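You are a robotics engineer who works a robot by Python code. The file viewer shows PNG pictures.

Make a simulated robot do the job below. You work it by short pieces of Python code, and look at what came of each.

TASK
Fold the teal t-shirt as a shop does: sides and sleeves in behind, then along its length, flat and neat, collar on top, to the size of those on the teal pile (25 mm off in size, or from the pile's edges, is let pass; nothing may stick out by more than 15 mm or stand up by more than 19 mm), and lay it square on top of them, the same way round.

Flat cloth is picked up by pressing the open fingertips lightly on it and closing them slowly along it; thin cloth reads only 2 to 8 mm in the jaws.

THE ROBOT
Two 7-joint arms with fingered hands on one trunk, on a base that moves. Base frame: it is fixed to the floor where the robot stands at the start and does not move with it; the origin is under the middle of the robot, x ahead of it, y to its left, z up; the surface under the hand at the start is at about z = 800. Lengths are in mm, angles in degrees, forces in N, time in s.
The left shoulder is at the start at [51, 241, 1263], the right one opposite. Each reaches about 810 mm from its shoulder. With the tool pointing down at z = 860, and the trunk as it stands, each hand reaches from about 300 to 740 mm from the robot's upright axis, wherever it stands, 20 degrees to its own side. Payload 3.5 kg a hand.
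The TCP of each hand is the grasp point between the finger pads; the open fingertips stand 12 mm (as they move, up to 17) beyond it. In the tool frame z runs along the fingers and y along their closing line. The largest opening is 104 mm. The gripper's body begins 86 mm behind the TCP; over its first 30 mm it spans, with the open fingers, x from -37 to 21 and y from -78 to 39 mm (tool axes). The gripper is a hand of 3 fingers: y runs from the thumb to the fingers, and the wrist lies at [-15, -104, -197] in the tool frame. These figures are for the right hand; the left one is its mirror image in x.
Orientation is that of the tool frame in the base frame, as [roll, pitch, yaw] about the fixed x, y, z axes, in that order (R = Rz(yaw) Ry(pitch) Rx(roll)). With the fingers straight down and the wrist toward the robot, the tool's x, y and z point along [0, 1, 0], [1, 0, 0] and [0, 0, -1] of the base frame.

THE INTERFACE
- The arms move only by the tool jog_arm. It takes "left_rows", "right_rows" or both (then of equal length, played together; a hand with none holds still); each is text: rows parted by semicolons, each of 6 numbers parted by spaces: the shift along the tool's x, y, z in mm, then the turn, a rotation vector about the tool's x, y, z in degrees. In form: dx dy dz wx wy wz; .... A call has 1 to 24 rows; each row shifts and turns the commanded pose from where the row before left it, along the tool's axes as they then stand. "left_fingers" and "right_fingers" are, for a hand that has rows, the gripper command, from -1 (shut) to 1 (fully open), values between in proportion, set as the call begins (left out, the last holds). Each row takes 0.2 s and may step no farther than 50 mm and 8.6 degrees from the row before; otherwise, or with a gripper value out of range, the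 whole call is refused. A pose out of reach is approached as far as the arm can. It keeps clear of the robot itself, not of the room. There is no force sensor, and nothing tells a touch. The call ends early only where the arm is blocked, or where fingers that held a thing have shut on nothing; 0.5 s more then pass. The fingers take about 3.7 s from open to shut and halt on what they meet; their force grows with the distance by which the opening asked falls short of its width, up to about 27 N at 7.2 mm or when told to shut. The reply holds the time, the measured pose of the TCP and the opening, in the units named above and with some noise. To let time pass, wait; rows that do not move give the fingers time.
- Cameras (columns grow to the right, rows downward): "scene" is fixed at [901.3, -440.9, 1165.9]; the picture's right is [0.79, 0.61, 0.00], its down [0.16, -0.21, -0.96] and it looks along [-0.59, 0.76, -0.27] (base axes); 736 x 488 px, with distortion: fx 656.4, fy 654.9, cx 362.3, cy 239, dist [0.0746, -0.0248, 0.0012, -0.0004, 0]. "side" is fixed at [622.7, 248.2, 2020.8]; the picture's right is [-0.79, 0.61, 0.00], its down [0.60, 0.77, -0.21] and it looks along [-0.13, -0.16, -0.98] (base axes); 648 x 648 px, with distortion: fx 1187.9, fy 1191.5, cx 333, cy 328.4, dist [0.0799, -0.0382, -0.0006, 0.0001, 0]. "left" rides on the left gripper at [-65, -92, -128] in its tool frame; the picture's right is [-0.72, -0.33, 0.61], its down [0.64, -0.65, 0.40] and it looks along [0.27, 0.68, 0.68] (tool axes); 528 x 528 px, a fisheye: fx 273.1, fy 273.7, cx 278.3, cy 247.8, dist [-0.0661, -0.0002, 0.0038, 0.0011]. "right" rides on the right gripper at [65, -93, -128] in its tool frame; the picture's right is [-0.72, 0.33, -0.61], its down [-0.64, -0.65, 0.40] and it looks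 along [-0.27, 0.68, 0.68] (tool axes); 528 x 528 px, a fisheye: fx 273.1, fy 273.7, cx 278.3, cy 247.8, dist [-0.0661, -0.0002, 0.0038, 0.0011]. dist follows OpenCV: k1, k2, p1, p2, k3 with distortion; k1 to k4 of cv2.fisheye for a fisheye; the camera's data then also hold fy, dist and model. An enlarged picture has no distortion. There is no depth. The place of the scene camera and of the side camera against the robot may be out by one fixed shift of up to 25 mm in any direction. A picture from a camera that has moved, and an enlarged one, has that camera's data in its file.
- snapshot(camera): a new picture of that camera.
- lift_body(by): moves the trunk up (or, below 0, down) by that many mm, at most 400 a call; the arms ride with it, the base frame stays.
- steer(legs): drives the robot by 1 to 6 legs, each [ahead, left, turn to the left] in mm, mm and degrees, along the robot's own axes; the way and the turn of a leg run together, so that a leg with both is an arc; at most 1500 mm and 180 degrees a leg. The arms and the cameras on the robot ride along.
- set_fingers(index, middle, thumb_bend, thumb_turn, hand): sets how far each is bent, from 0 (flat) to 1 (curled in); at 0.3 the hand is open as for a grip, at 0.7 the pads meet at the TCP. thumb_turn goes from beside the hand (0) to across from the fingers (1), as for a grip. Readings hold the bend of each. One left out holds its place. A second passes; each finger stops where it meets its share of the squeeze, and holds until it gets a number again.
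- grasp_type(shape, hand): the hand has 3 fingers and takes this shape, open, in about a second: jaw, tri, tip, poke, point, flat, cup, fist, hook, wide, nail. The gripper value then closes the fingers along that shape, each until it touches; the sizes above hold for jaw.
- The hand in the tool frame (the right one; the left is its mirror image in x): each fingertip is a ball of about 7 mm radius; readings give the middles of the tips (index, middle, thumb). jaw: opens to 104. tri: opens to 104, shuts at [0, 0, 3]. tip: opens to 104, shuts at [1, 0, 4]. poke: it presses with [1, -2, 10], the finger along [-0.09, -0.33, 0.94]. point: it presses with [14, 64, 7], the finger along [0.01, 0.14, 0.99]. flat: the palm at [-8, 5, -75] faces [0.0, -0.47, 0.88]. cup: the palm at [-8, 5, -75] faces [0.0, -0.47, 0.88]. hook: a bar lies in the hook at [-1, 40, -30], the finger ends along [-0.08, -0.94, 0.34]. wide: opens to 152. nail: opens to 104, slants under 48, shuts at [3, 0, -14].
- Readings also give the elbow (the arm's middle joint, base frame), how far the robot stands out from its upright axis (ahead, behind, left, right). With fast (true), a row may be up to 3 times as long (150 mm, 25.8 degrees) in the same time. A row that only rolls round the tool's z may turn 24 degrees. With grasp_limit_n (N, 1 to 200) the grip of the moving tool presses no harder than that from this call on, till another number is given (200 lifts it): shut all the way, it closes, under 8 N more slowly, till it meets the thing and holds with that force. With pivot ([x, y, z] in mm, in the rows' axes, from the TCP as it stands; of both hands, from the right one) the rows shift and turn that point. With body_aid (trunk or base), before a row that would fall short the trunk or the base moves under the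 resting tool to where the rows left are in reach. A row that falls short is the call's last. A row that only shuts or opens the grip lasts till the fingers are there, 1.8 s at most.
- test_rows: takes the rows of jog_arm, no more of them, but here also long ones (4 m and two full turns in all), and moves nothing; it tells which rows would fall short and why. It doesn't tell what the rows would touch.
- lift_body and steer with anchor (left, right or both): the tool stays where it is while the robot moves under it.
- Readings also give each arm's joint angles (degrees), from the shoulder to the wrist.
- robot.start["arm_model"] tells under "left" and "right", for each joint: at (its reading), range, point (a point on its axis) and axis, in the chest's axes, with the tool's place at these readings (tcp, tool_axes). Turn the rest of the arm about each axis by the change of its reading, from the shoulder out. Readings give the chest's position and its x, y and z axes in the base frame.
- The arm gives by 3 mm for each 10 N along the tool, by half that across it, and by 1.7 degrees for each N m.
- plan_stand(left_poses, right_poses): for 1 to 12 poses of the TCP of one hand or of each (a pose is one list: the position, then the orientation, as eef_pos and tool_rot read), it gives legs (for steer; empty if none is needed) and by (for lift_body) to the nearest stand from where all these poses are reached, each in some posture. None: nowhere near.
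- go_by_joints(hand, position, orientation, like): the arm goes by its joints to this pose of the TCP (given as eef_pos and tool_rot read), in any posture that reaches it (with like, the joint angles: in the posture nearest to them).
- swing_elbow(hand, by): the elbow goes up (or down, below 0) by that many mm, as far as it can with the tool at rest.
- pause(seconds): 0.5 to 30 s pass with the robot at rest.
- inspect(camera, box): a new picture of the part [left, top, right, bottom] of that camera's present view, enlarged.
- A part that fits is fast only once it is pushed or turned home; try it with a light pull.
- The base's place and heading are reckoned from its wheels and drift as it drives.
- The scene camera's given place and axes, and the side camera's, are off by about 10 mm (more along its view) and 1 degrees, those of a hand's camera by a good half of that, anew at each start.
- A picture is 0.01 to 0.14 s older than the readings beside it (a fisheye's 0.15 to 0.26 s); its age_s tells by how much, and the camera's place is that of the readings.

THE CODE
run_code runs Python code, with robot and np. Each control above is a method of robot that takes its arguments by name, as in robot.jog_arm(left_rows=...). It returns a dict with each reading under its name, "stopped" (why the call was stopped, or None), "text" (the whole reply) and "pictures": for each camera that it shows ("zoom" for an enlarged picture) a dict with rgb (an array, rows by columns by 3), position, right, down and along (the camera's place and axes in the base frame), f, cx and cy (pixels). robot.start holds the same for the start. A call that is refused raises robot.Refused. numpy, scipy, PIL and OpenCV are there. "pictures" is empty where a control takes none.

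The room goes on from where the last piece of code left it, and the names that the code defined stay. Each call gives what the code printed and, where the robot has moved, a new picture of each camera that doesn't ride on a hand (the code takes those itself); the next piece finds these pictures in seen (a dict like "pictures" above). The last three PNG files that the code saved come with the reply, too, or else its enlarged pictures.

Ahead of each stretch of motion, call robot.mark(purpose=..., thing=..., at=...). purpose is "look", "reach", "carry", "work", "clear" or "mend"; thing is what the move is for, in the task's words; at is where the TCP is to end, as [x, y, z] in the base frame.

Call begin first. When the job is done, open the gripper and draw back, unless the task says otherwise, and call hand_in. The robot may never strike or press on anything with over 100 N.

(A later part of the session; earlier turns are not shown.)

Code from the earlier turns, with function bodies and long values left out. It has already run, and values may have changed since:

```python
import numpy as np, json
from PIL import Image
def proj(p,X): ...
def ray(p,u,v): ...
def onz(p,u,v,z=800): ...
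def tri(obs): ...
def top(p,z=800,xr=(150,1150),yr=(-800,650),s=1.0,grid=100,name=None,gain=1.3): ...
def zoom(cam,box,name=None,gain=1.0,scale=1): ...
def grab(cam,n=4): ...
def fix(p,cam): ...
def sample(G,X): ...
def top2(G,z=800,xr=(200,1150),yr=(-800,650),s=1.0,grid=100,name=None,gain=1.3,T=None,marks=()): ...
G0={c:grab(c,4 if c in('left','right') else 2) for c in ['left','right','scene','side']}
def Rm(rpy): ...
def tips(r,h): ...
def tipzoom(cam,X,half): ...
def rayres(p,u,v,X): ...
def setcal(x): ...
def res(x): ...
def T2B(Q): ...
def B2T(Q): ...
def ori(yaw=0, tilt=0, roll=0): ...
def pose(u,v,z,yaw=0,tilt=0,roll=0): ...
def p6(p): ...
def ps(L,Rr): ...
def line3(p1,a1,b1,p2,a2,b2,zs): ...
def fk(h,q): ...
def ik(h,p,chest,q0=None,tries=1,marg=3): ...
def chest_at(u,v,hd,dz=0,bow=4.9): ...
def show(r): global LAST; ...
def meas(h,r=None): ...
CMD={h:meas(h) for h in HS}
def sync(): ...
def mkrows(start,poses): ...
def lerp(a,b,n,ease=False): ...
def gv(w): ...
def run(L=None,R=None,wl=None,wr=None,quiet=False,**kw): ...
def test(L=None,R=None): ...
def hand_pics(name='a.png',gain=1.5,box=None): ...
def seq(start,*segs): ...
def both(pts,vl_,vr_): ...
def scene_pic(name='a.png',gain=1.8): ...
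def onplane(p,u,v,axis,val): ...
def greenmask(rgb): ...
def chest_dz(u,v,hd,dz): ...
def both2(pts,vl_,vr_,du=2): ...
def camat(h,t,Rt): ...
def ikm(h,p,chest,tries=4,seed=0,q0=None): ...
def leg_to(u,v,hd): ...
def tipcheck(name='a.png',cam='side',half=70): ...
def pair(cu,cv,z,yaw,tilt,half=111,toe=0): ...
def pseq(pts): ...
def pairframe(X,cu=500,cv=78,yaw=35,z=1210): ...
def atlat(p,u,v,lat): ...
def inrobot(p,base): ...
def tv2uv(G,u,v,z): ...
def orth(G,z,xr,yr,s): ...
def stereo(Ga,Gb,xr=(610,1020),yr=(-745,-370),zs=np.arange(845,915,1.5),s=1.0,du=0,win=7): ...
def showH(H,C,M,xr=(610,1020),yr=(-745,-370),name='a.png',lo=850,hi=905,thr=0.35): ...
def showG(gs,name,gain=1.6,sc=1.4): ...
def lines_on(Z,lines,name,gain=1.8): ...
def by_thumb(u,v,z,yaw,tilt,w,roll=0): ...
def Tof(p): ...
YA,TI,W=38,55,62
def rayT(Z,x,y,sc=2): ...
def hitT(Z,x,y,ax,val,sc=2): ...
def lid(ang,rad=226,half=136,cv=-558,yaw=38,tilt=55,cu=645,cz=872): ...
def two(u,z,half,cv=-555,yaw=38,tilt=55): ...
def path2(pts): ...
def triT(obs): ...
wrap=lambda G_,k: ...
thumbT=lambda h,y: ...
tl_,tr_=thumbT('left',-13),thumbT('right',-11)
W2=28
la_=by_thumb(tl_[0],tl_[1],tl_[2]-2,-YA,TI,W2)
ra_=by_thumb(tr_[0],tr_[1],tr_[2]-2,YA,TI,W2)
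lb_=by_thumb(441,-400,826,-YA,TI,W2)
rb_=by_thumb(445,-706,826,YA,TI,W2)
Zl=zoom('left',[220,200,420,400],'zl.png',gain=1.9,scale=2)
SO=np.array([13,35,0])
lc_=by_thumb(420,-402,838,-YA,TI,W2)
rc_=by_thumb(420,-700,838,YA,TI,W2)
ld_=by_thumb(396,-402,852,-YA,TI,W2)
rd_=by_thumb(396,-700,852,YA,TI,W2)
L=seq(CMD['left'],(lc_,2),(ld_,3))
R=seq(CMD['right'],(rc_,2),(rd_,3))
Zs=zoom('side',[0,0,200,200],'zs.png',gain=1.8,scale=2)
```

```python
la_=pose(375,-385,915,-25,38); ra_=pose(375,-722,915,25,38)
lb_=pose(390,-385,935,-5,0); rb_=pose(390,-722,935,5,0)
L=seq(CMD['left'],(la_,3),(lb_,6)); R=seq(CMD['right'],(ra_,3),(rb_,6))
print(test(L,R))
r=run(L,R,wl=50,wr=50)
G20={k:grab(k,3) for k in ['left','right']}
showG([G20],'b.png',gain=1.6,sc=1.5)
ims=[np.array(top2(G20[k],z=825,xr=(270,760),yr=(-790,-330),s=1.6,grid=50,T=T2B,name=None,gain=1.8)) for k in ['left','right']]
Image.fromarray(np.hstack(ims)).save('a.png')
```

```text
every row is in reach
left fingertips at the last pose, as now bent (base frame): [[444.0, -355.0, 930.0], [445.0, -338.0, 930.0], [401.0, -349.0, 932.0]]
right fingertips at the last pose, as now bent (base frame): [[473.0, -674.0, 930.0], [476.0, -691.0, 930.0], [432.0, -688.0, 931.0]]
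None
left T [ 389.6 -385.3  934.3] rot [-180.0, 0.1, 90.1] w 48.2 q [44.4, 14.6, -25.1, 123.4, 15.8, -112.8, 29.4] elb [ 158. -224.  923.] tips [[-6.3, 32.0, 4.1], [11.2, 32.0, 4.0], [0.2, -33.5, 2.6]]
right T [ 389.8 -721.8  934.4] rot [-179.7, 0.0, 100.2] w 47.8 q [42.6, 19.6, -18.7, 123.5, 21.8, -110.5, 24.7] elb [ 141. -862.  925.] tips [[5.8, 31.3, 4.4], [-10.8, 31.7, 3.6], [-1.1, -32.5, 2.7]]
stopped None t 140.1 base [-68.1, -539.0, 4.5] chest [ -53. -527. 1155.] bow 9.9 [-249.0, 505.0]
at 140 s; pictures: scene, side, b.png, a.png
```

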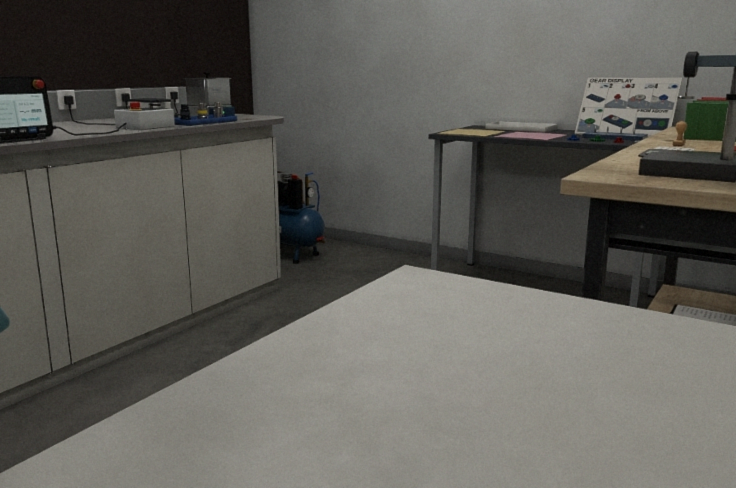

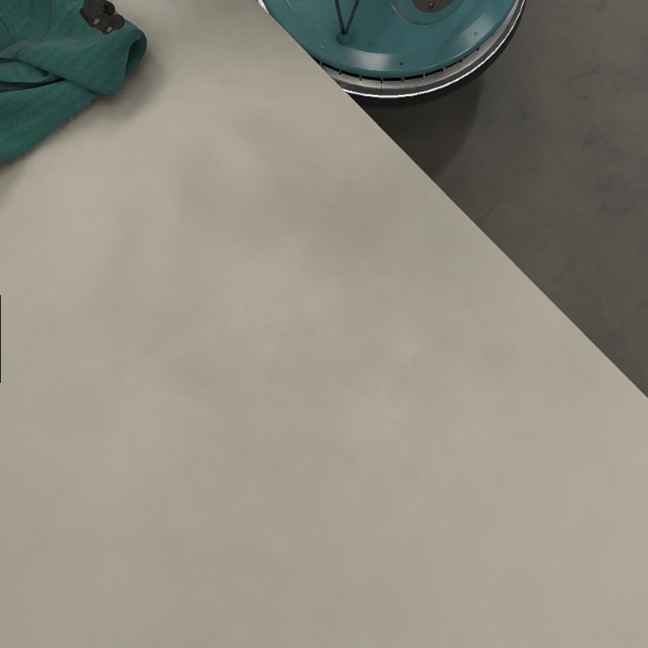

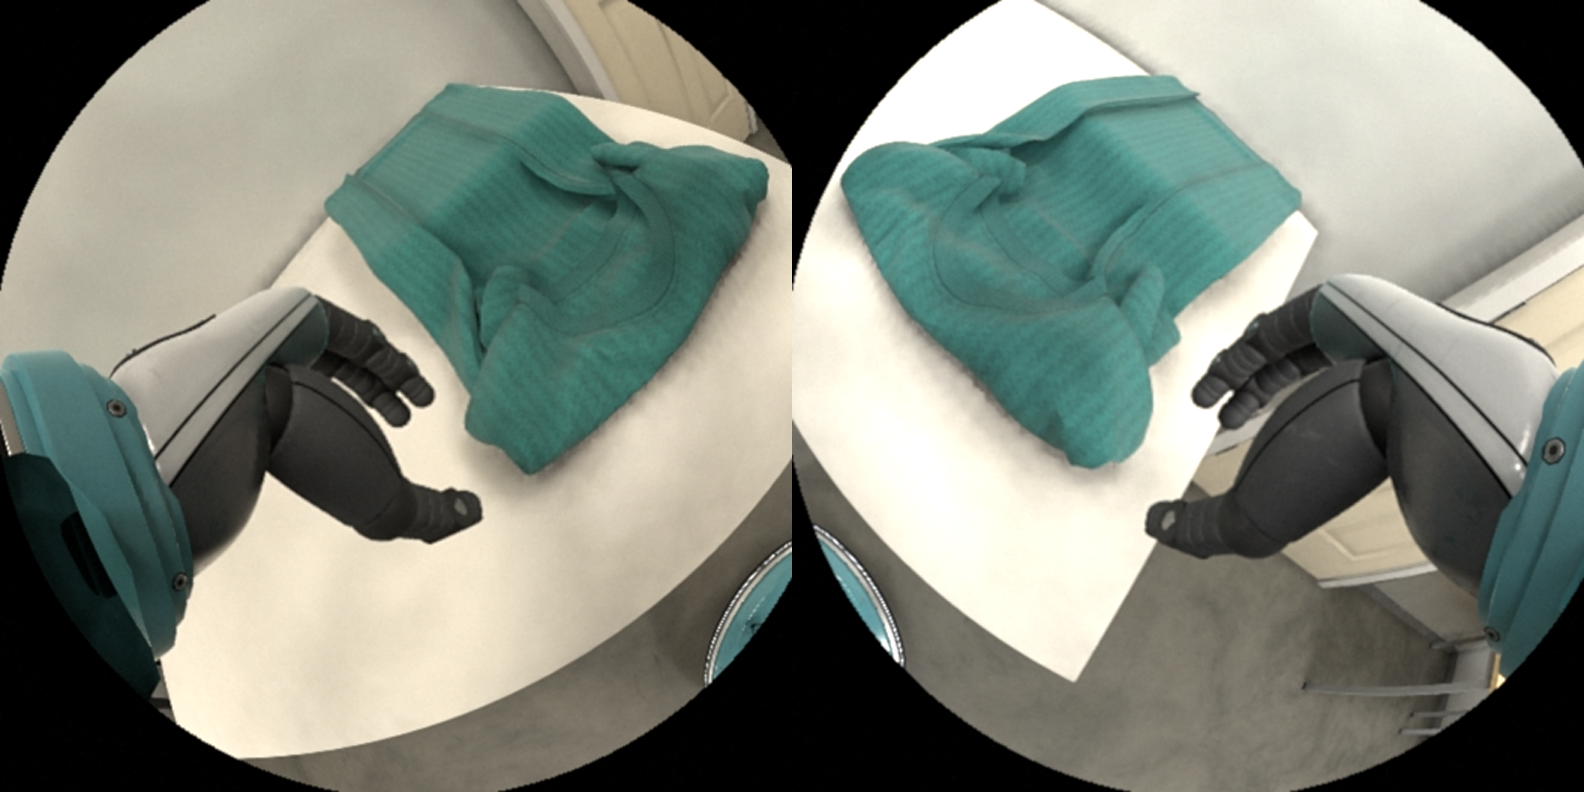

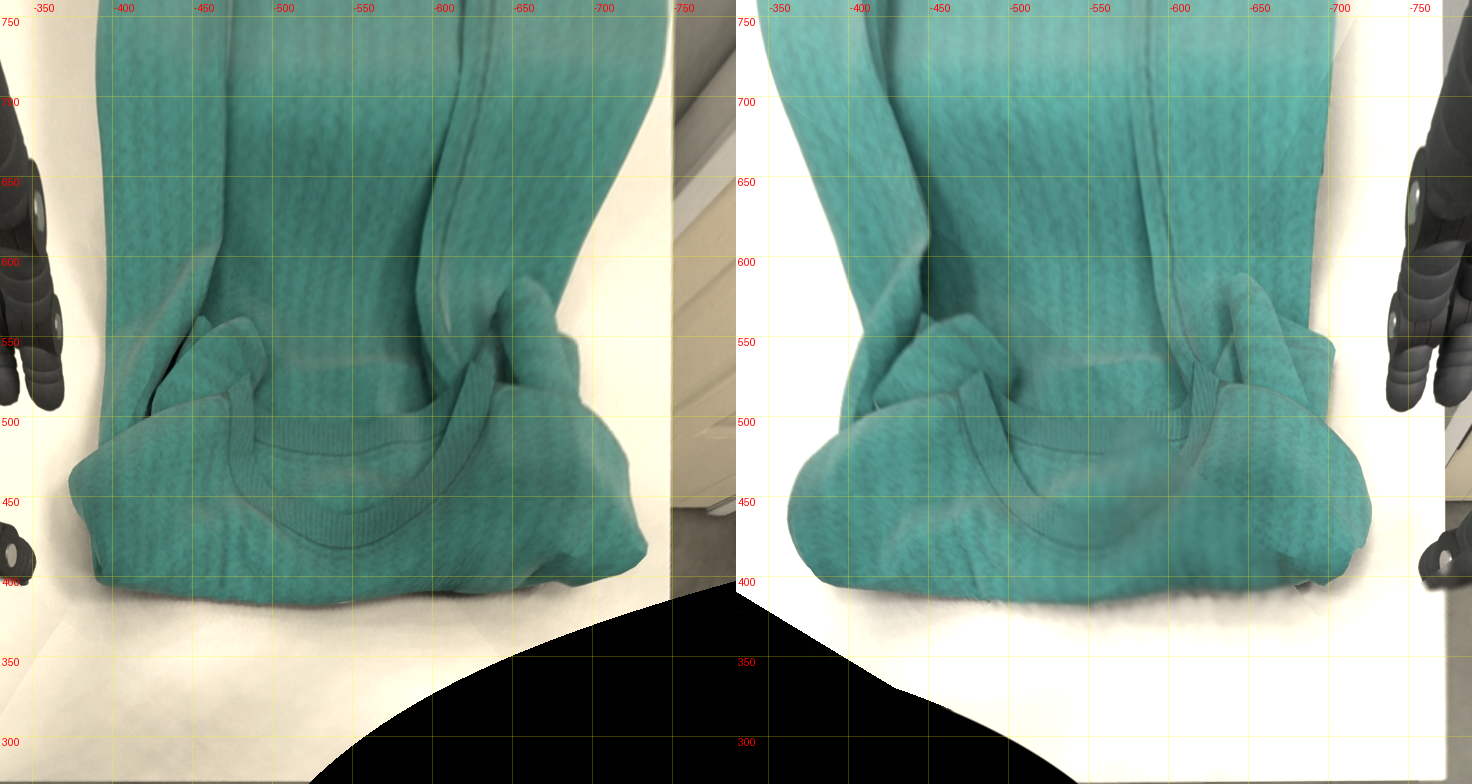

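```python
ims=[np.array(top2(G20[k],z=862,xr=(560,1060),yr=(-790,-330),s=1.6,grid=50,T=T2B,name=None,gain=1.8)) for k in ['left','right']]
Image.fromarray(np.hstack(ims)).save('a.png')
Zl=zoom('left',[200,30,528,358],'zl.png',gain=1.9,scale=2)
Zr=zoom('right',[20,30,360,370],'zr.png',gain=1.8,scale=2)
```

```text
at 140 s; pictures: a.png, zl.png, zr.png
```

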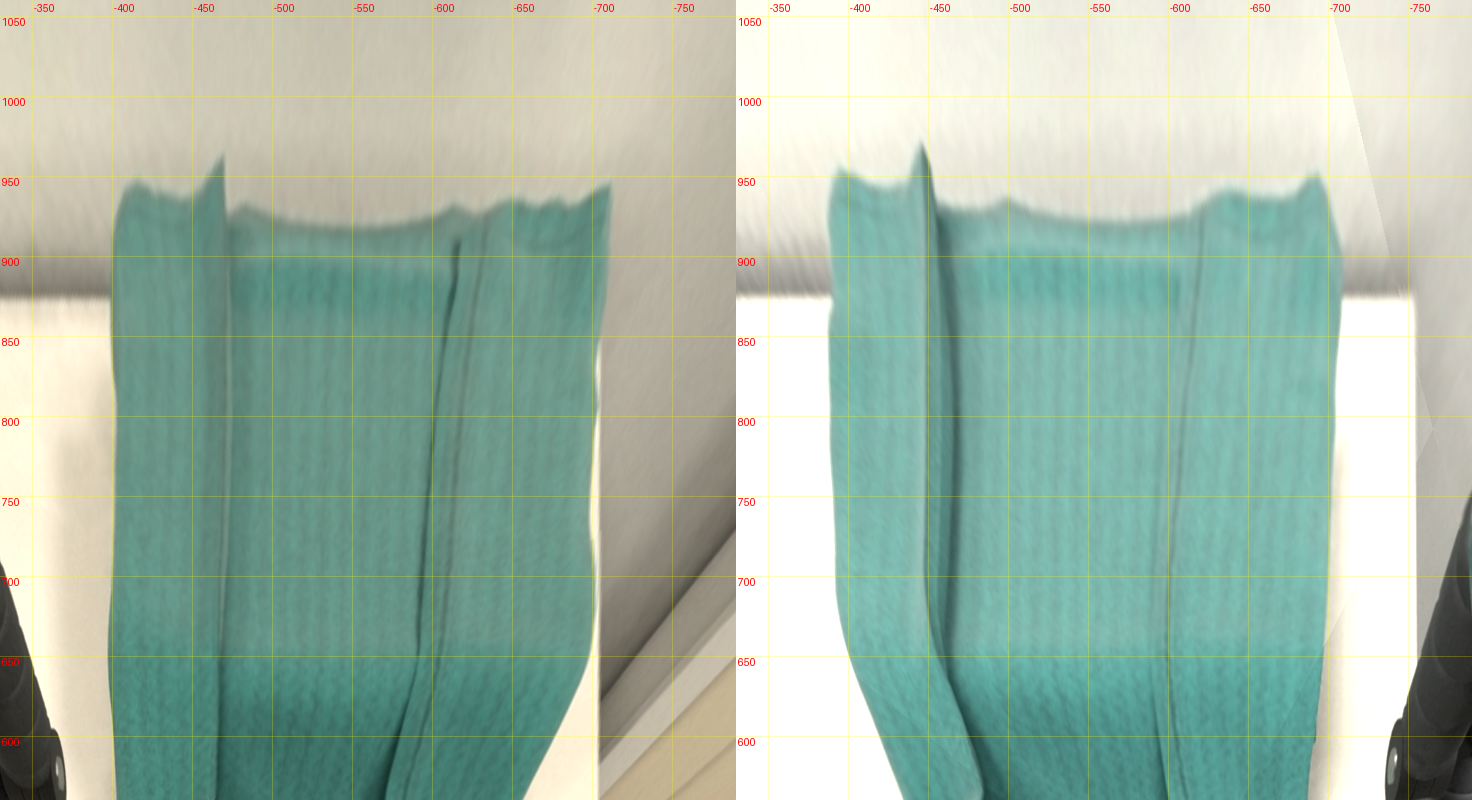

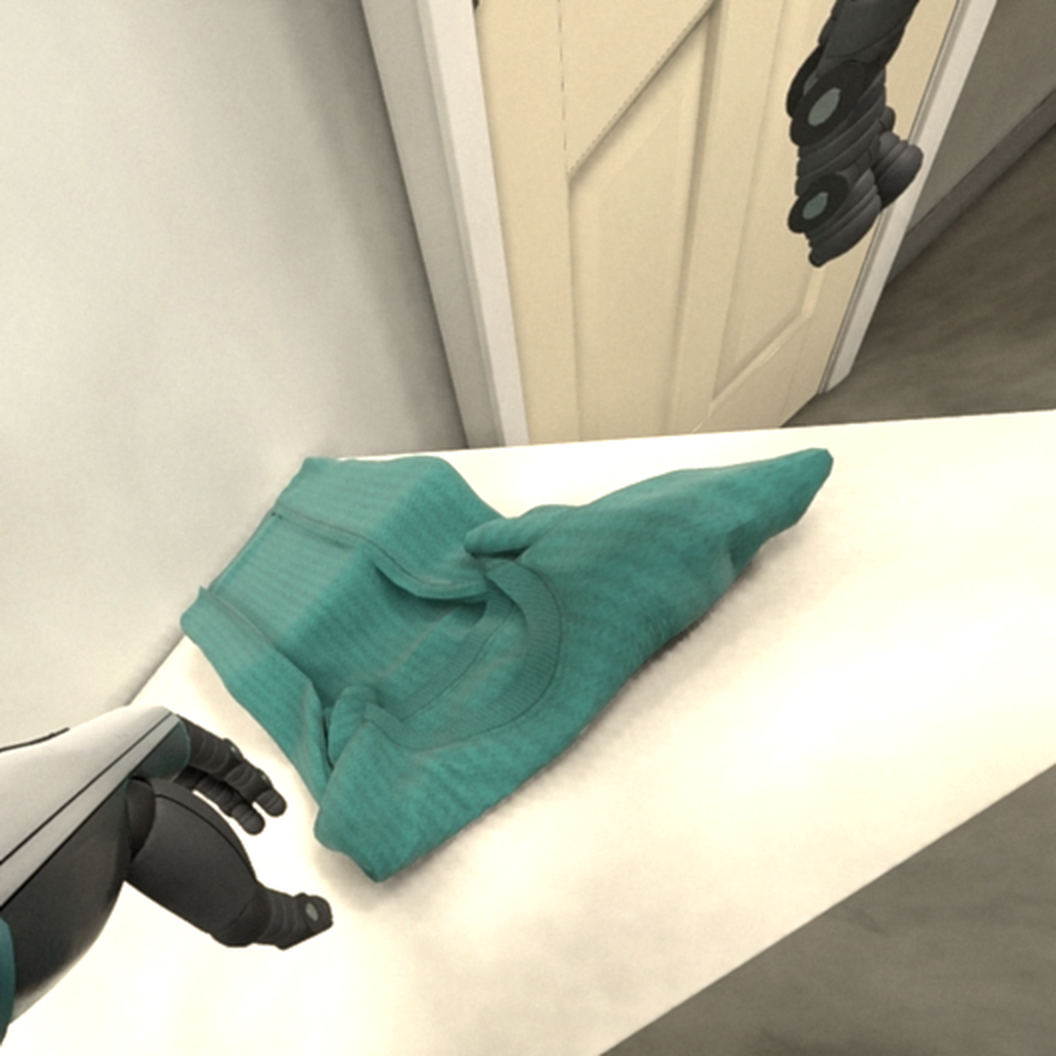

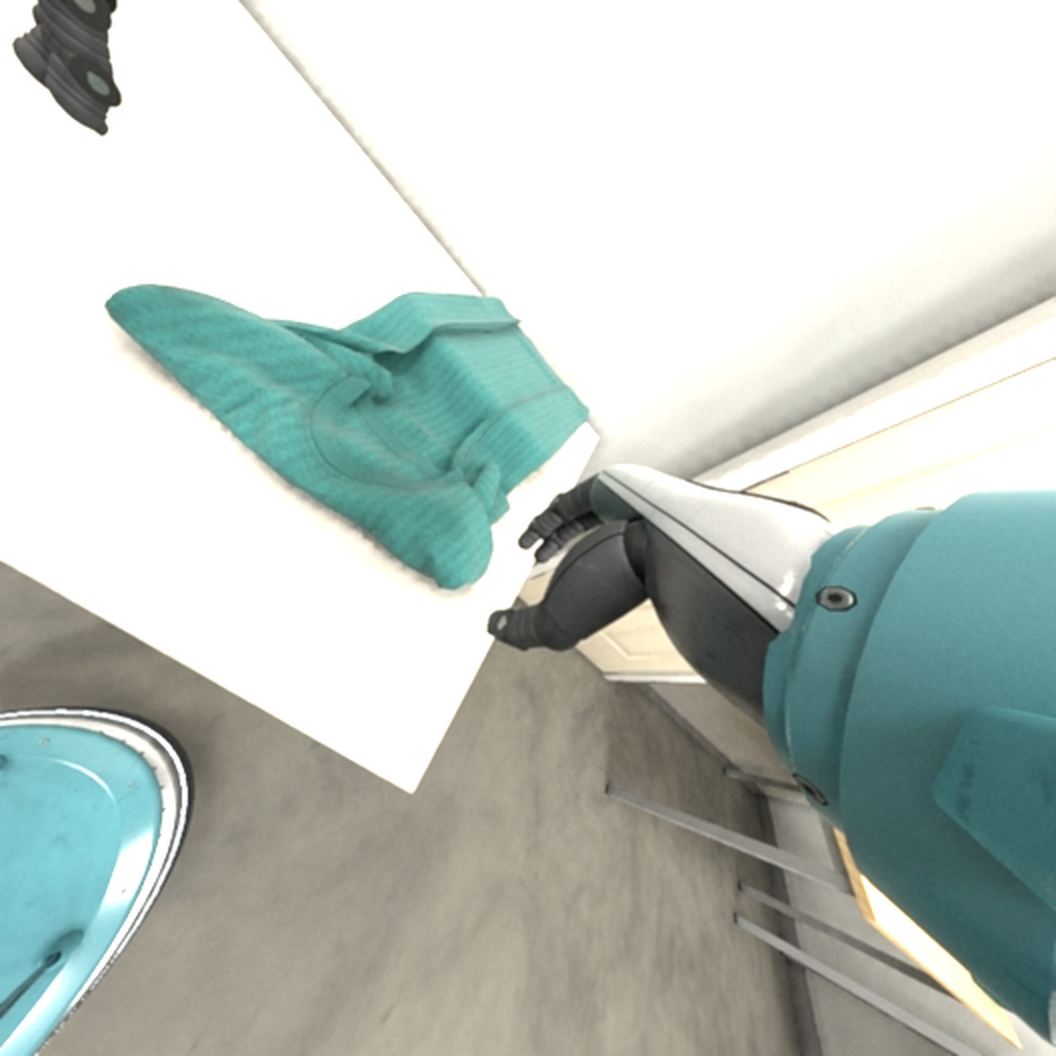

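```python
print(type(G0), list(G0.keys()))
g=G0['side'] if 'side' in G0 else G0
top2(g,z=804,xr=(230,1080),yr=(-420,540),s=1.2,grid=50,T=T2B,name='a.png',gain=1.6)
H,C,M=stereo(G20['left'],G20['right'],xr=(350,760),yr=(-760,-350),zs=np.arange(800,885,1.5),du=-2)
showH(H,C,M,xr=(350,760),yr=(-760,-350),name='b.png',lo=800,hi=875)
```

```text
<class 'dict'> ['left', 'right', 'scene', 'side']
at 140 s; pictures: a.png, b.png
```

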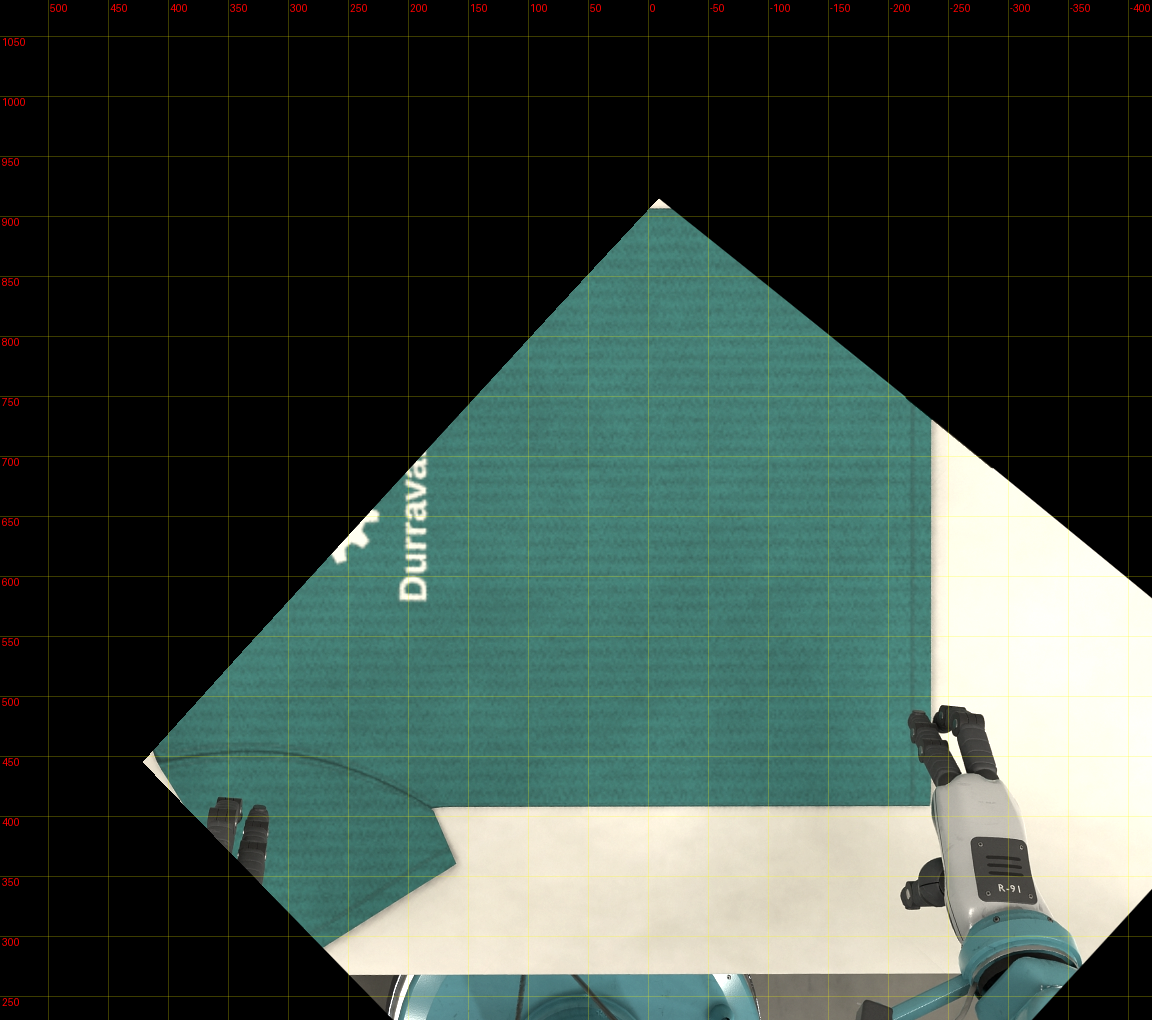

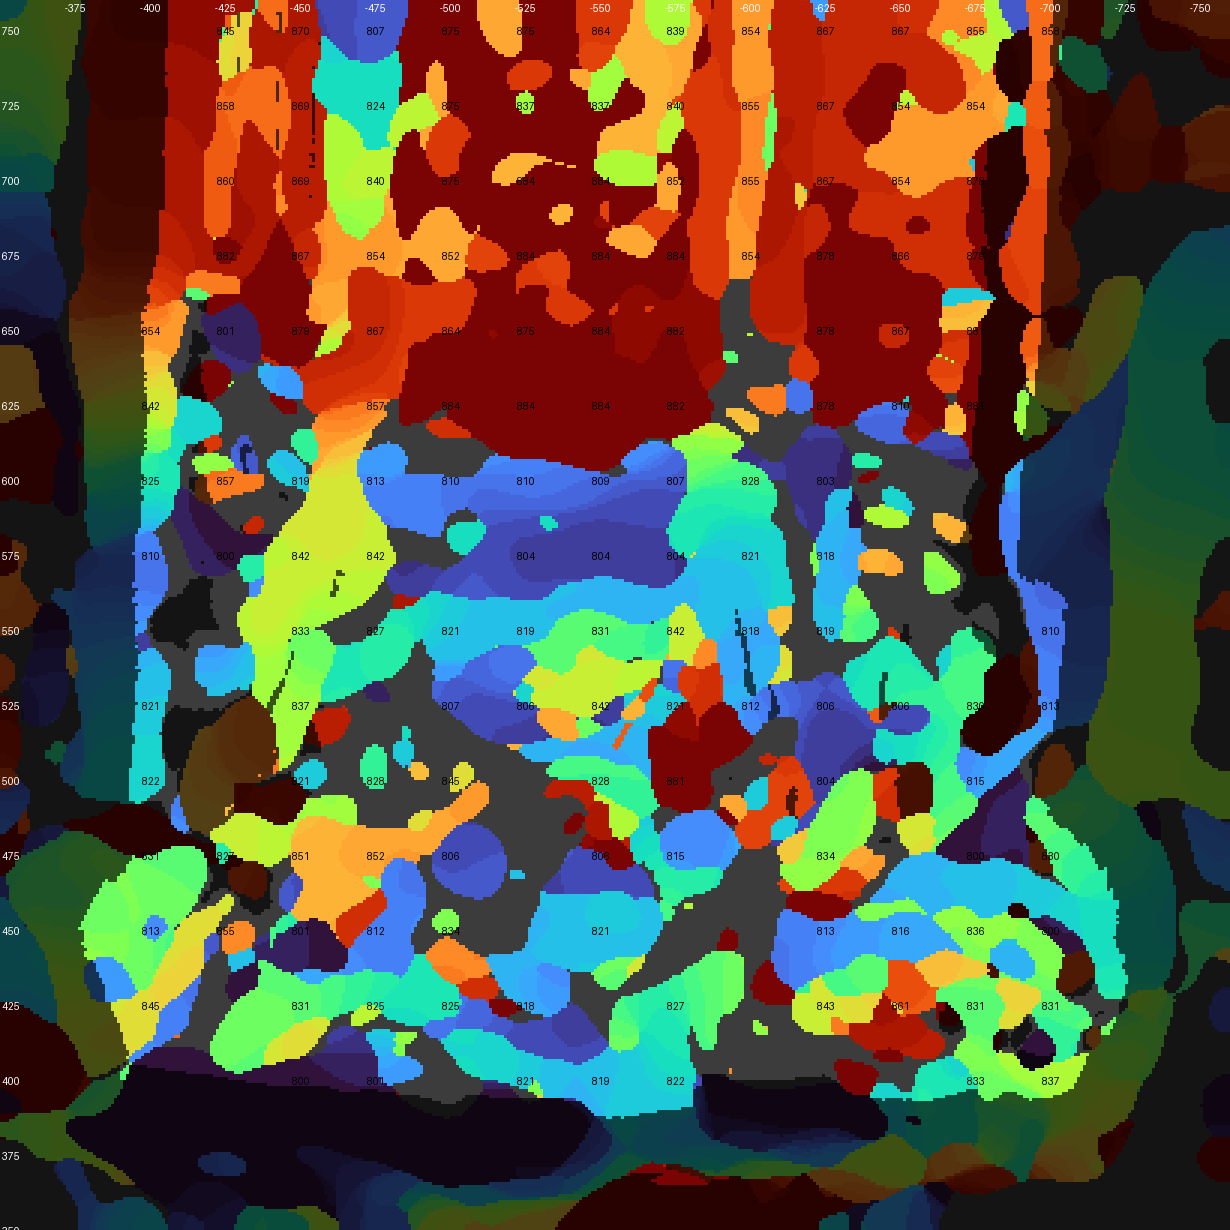

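```python
Zl=zoom('left',[280,150,440,310],'zl.png',gain=2.0,scale=2)
Zl2=zoom('left',[370,60,520,210],'zl2.png',gain=2.0,scale=2)
Zr=zoom('right',[140,140,310,310],'zr.png',gain=1.9,scale=2)
Zr2=zoom('right',[30,70,180,220],'zr2.png',gain=1.9,scale=2)
Zs=zoom('side',[0,0,170,170],'zs.png',gain=1.8,scale=2)
Image.fromarray(np.hstack([np.array(Image.open('zl.png')),np.array(Image.open('zr2.png'))])).save('a.png')
Image.fromarray(np.hstack([np.array(Image.open('zl2.png')),np.array(Image.open('zr.png'))])).save('b.png')
Image.open('zs.png').save('c.png')
```

```text
at 140 s; pictures: zr2.png, zs.png, c.png
```

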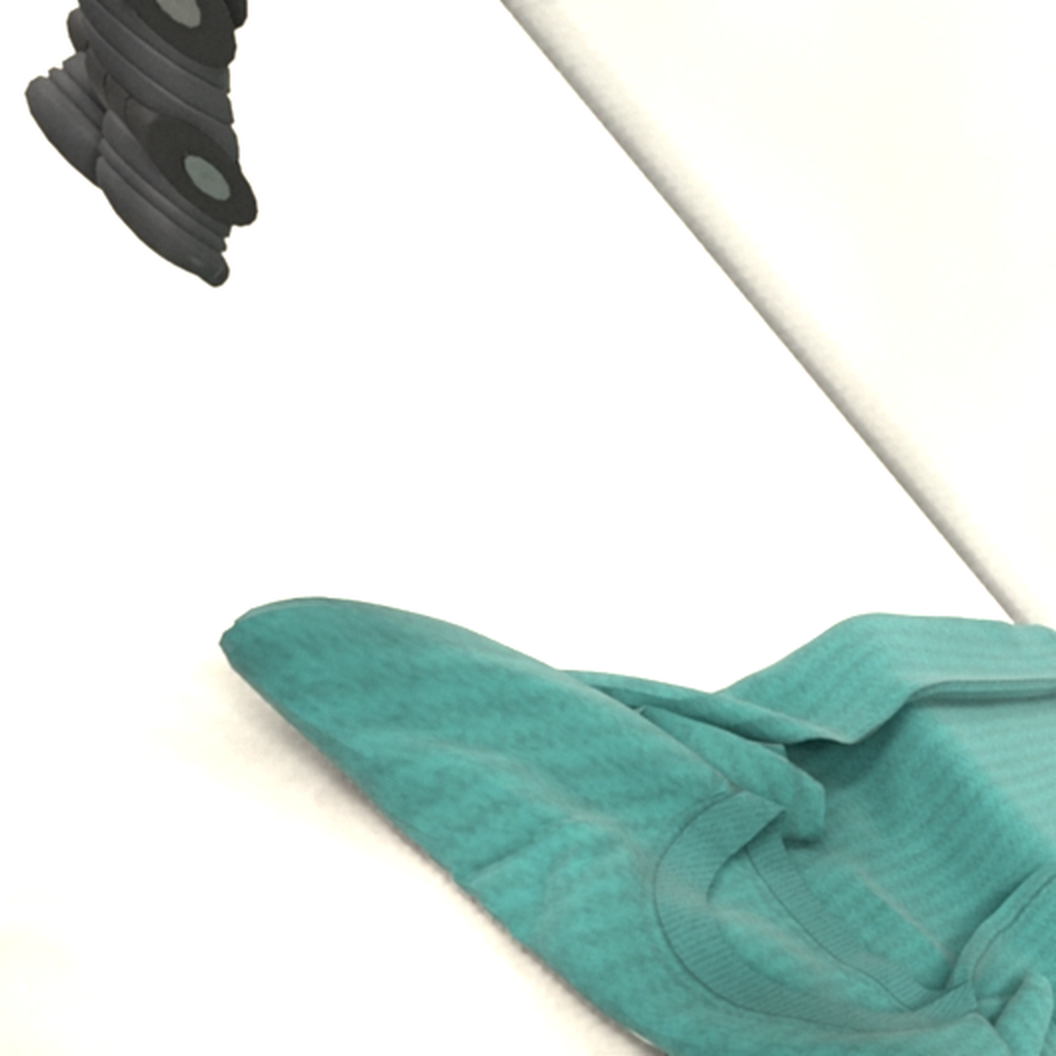

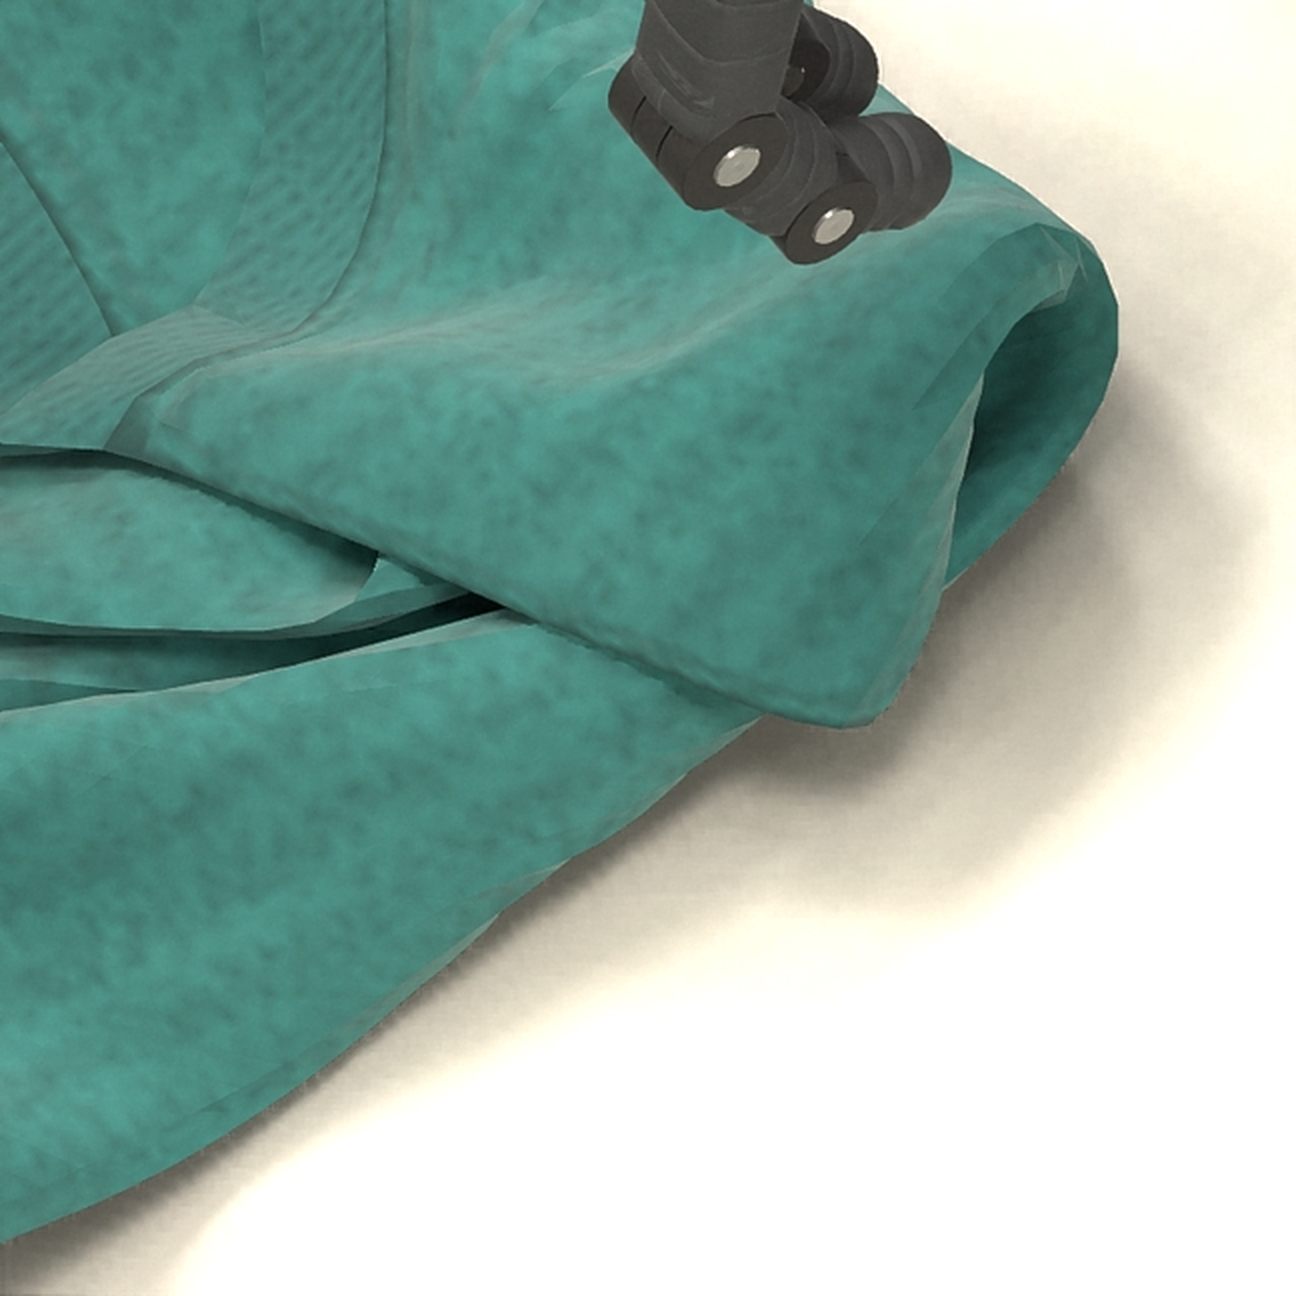

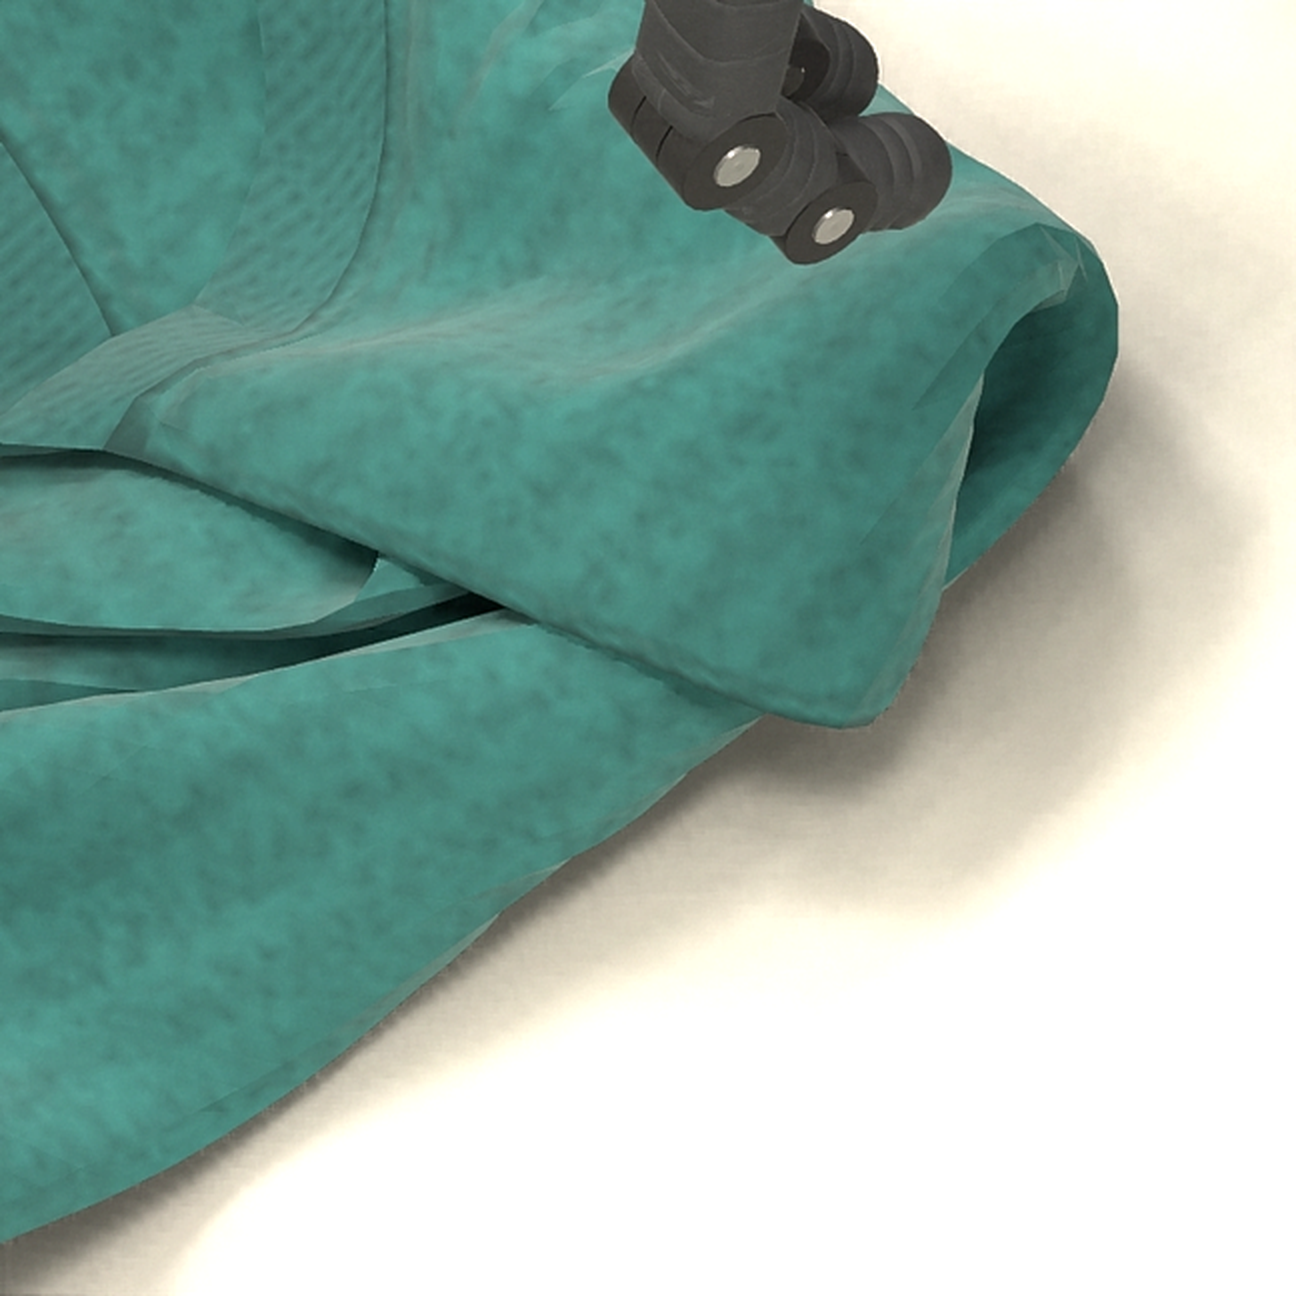

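```python
for Z,n_,g_ in ((Zl,'p1.png',2.0),(Zl2,'p2.png',2.0),(Zr,'p3.png',1.9)):
    Image.fromarray(np.clip(np.array(Z['rgb'],float)*g_,0,255).astype(np.uint8)).resize((1056,1056),Image.LANCZOS).save(n_)
```

```text
at 140 s; pictures: p1.png, p2.png, p3.png
```

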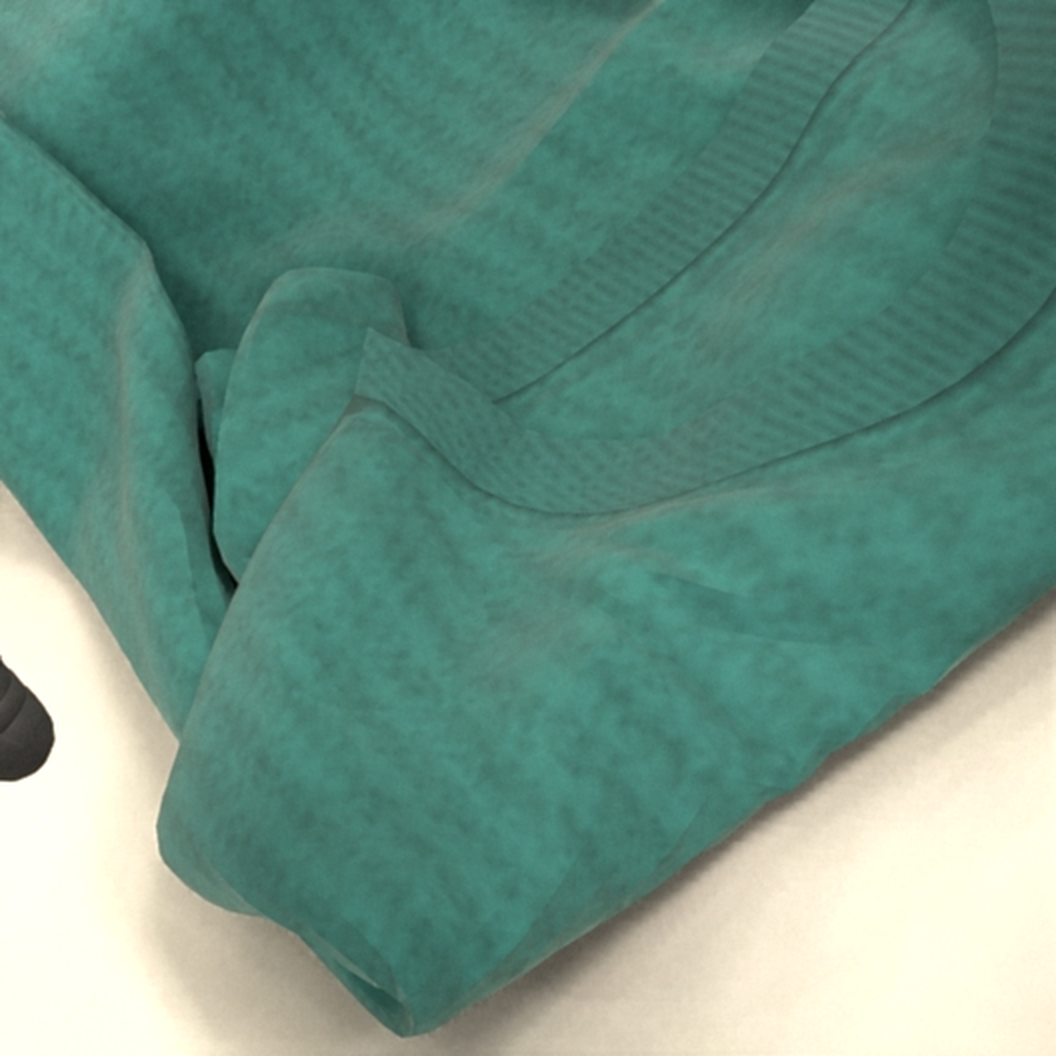

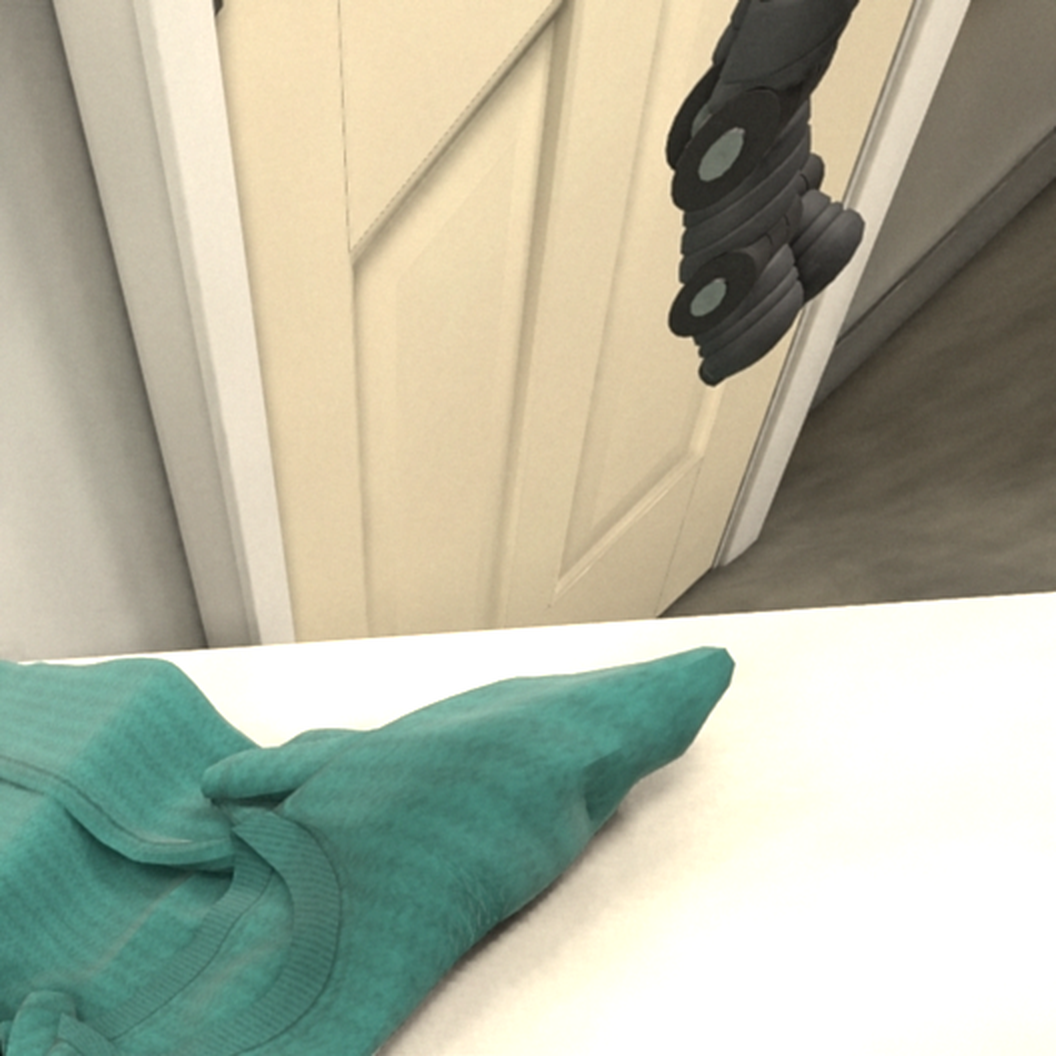

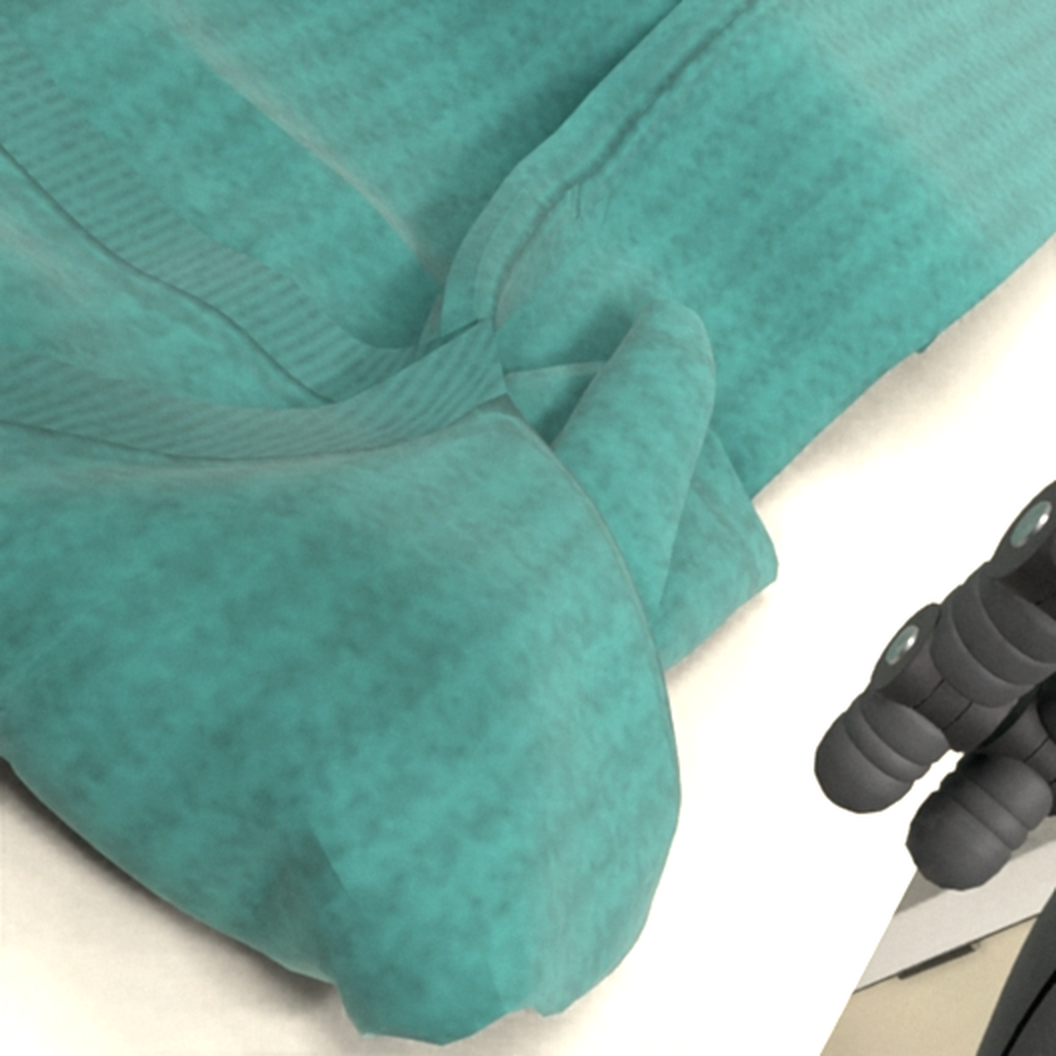

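```python
FZ=lambda Z,c:fix(Z,c)
a,b,c_,d_=FZ(Zl,'left'),FZ(Zl2,'left'),FZ(Zr,'right'),FZ(Zr2,'right')
print('L rib tip',triT([(a,368,328,2),(d_,783,810,2)]))
print('L junction',triT([(a,355,395,2),(d_,738,791,2)]))
print('L sleeve corner',triT([(a,207,352,2),(d_,785,745,2)]))
print('R rib tip',triT([(c_,487,318,2),(b,232,808,2)]))
print('R junction',triT([(c_,505,393,2),(b,272,810,2)]))
print('R sleeve knob',triT([(c_,680,305,2),(b,203,778,2)]))
for xy in [(300,480),(240,585),(200,680),(160,820)]:
    print('L seam',xy,[hitT(a,*xy,2,z_).tolist() for z_ in (830,845)])
for xy in [(560,460),(620,560),(665,680),(680,800)]:
    print('R seam',xy,[hitT(c_,*xy,2,z_).tolist() for z_ in (825,840)])
for xy in [(400,715),(500,681),(600,672),(720,650)]:
    print('R ear sil',xy,[hitT(b,*xy,1,v_).tolist() for v_ in (-660,-690)])
for xy in [(560,670),(450,625),(320,598)]:
    print('L ear sil',xy,[hitT(d_,*xy,1,v_).tolist() for v_ in (-450,-420)])
```

```text
L rib tip (array([ 527., -485.,  826.]), [0.2, 0.2])
L junction (array([ 512., -471.,  828.]), [0.6, 0.6])
L sleeve corner (array([ 553., -457.,  835.]), [1.4, 1.4])
R rib tip (array([ 521., -620.,  843.]), [3.0, 3.0])
R junction (array([ 514., -633.,  833.]), [0.7, 0.7])
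R sleeve knob (array([ 572., -643.,  836.]), [1.3, 1.3])
L seam (300, 480) [[505.0, -450.0, 830.0], [491.0, -449.0, 845.0]]
L seam (240, 585) [[495.0, -424.0, 830.0], [482.0, -425.0, 845.0]]
L seam (200, 680) [[484.0, -404.0, 830.0], [472.0, -406.0, 845.0]]
L seam (160, 820) [[464.0, -378.0, 830.0], [453.0, -382.0, 845.0]]
R seam (560, 460) [[520.0, -650.0, 825.0], [506.0, -651.0, 840.0]]
R seam (620, 560) [[511.0, -675.0, 825.0], [498.0, -674.0, 840.0]]
R seam (665, 680) [[495.0, -699.0, 825.0], [483.0, -697.0, 840.0]]
R seam (680, 800) [[474.0, -718.0, 825.0], [463.0, -714.0, 840.0]]
R ear sil (400, 715) [[469.0, -660.0, 864.0], [495.0, -690.0, 835.0]]
R ear sil (500, 681) [[434.0, -660.0, 878.0], [455.0, -690.0, 852.0]]
R ear sil (600, 672) [[407.0, -660.0, 881.0], [423.0, -690.0, 855.0]]
R ear sil (720, 650) [[382.0, -660.0, 886.0], [395.0, -690.0, 861.0]]
L ear sil (560, 670) [[451.0, -450.0, 874.0], [472.0, -420.0, 847.0]]
L ear sil (450, 625) [[422.0, -450.0, 888.0], [439.0, -420.0, 864.0]]
L ear sil (320, 598) [[395.0, -450.0, 894.0], [409.0, -420.0, 870.0]]
at 140 s; pictures: none, as the robot has not moved
```

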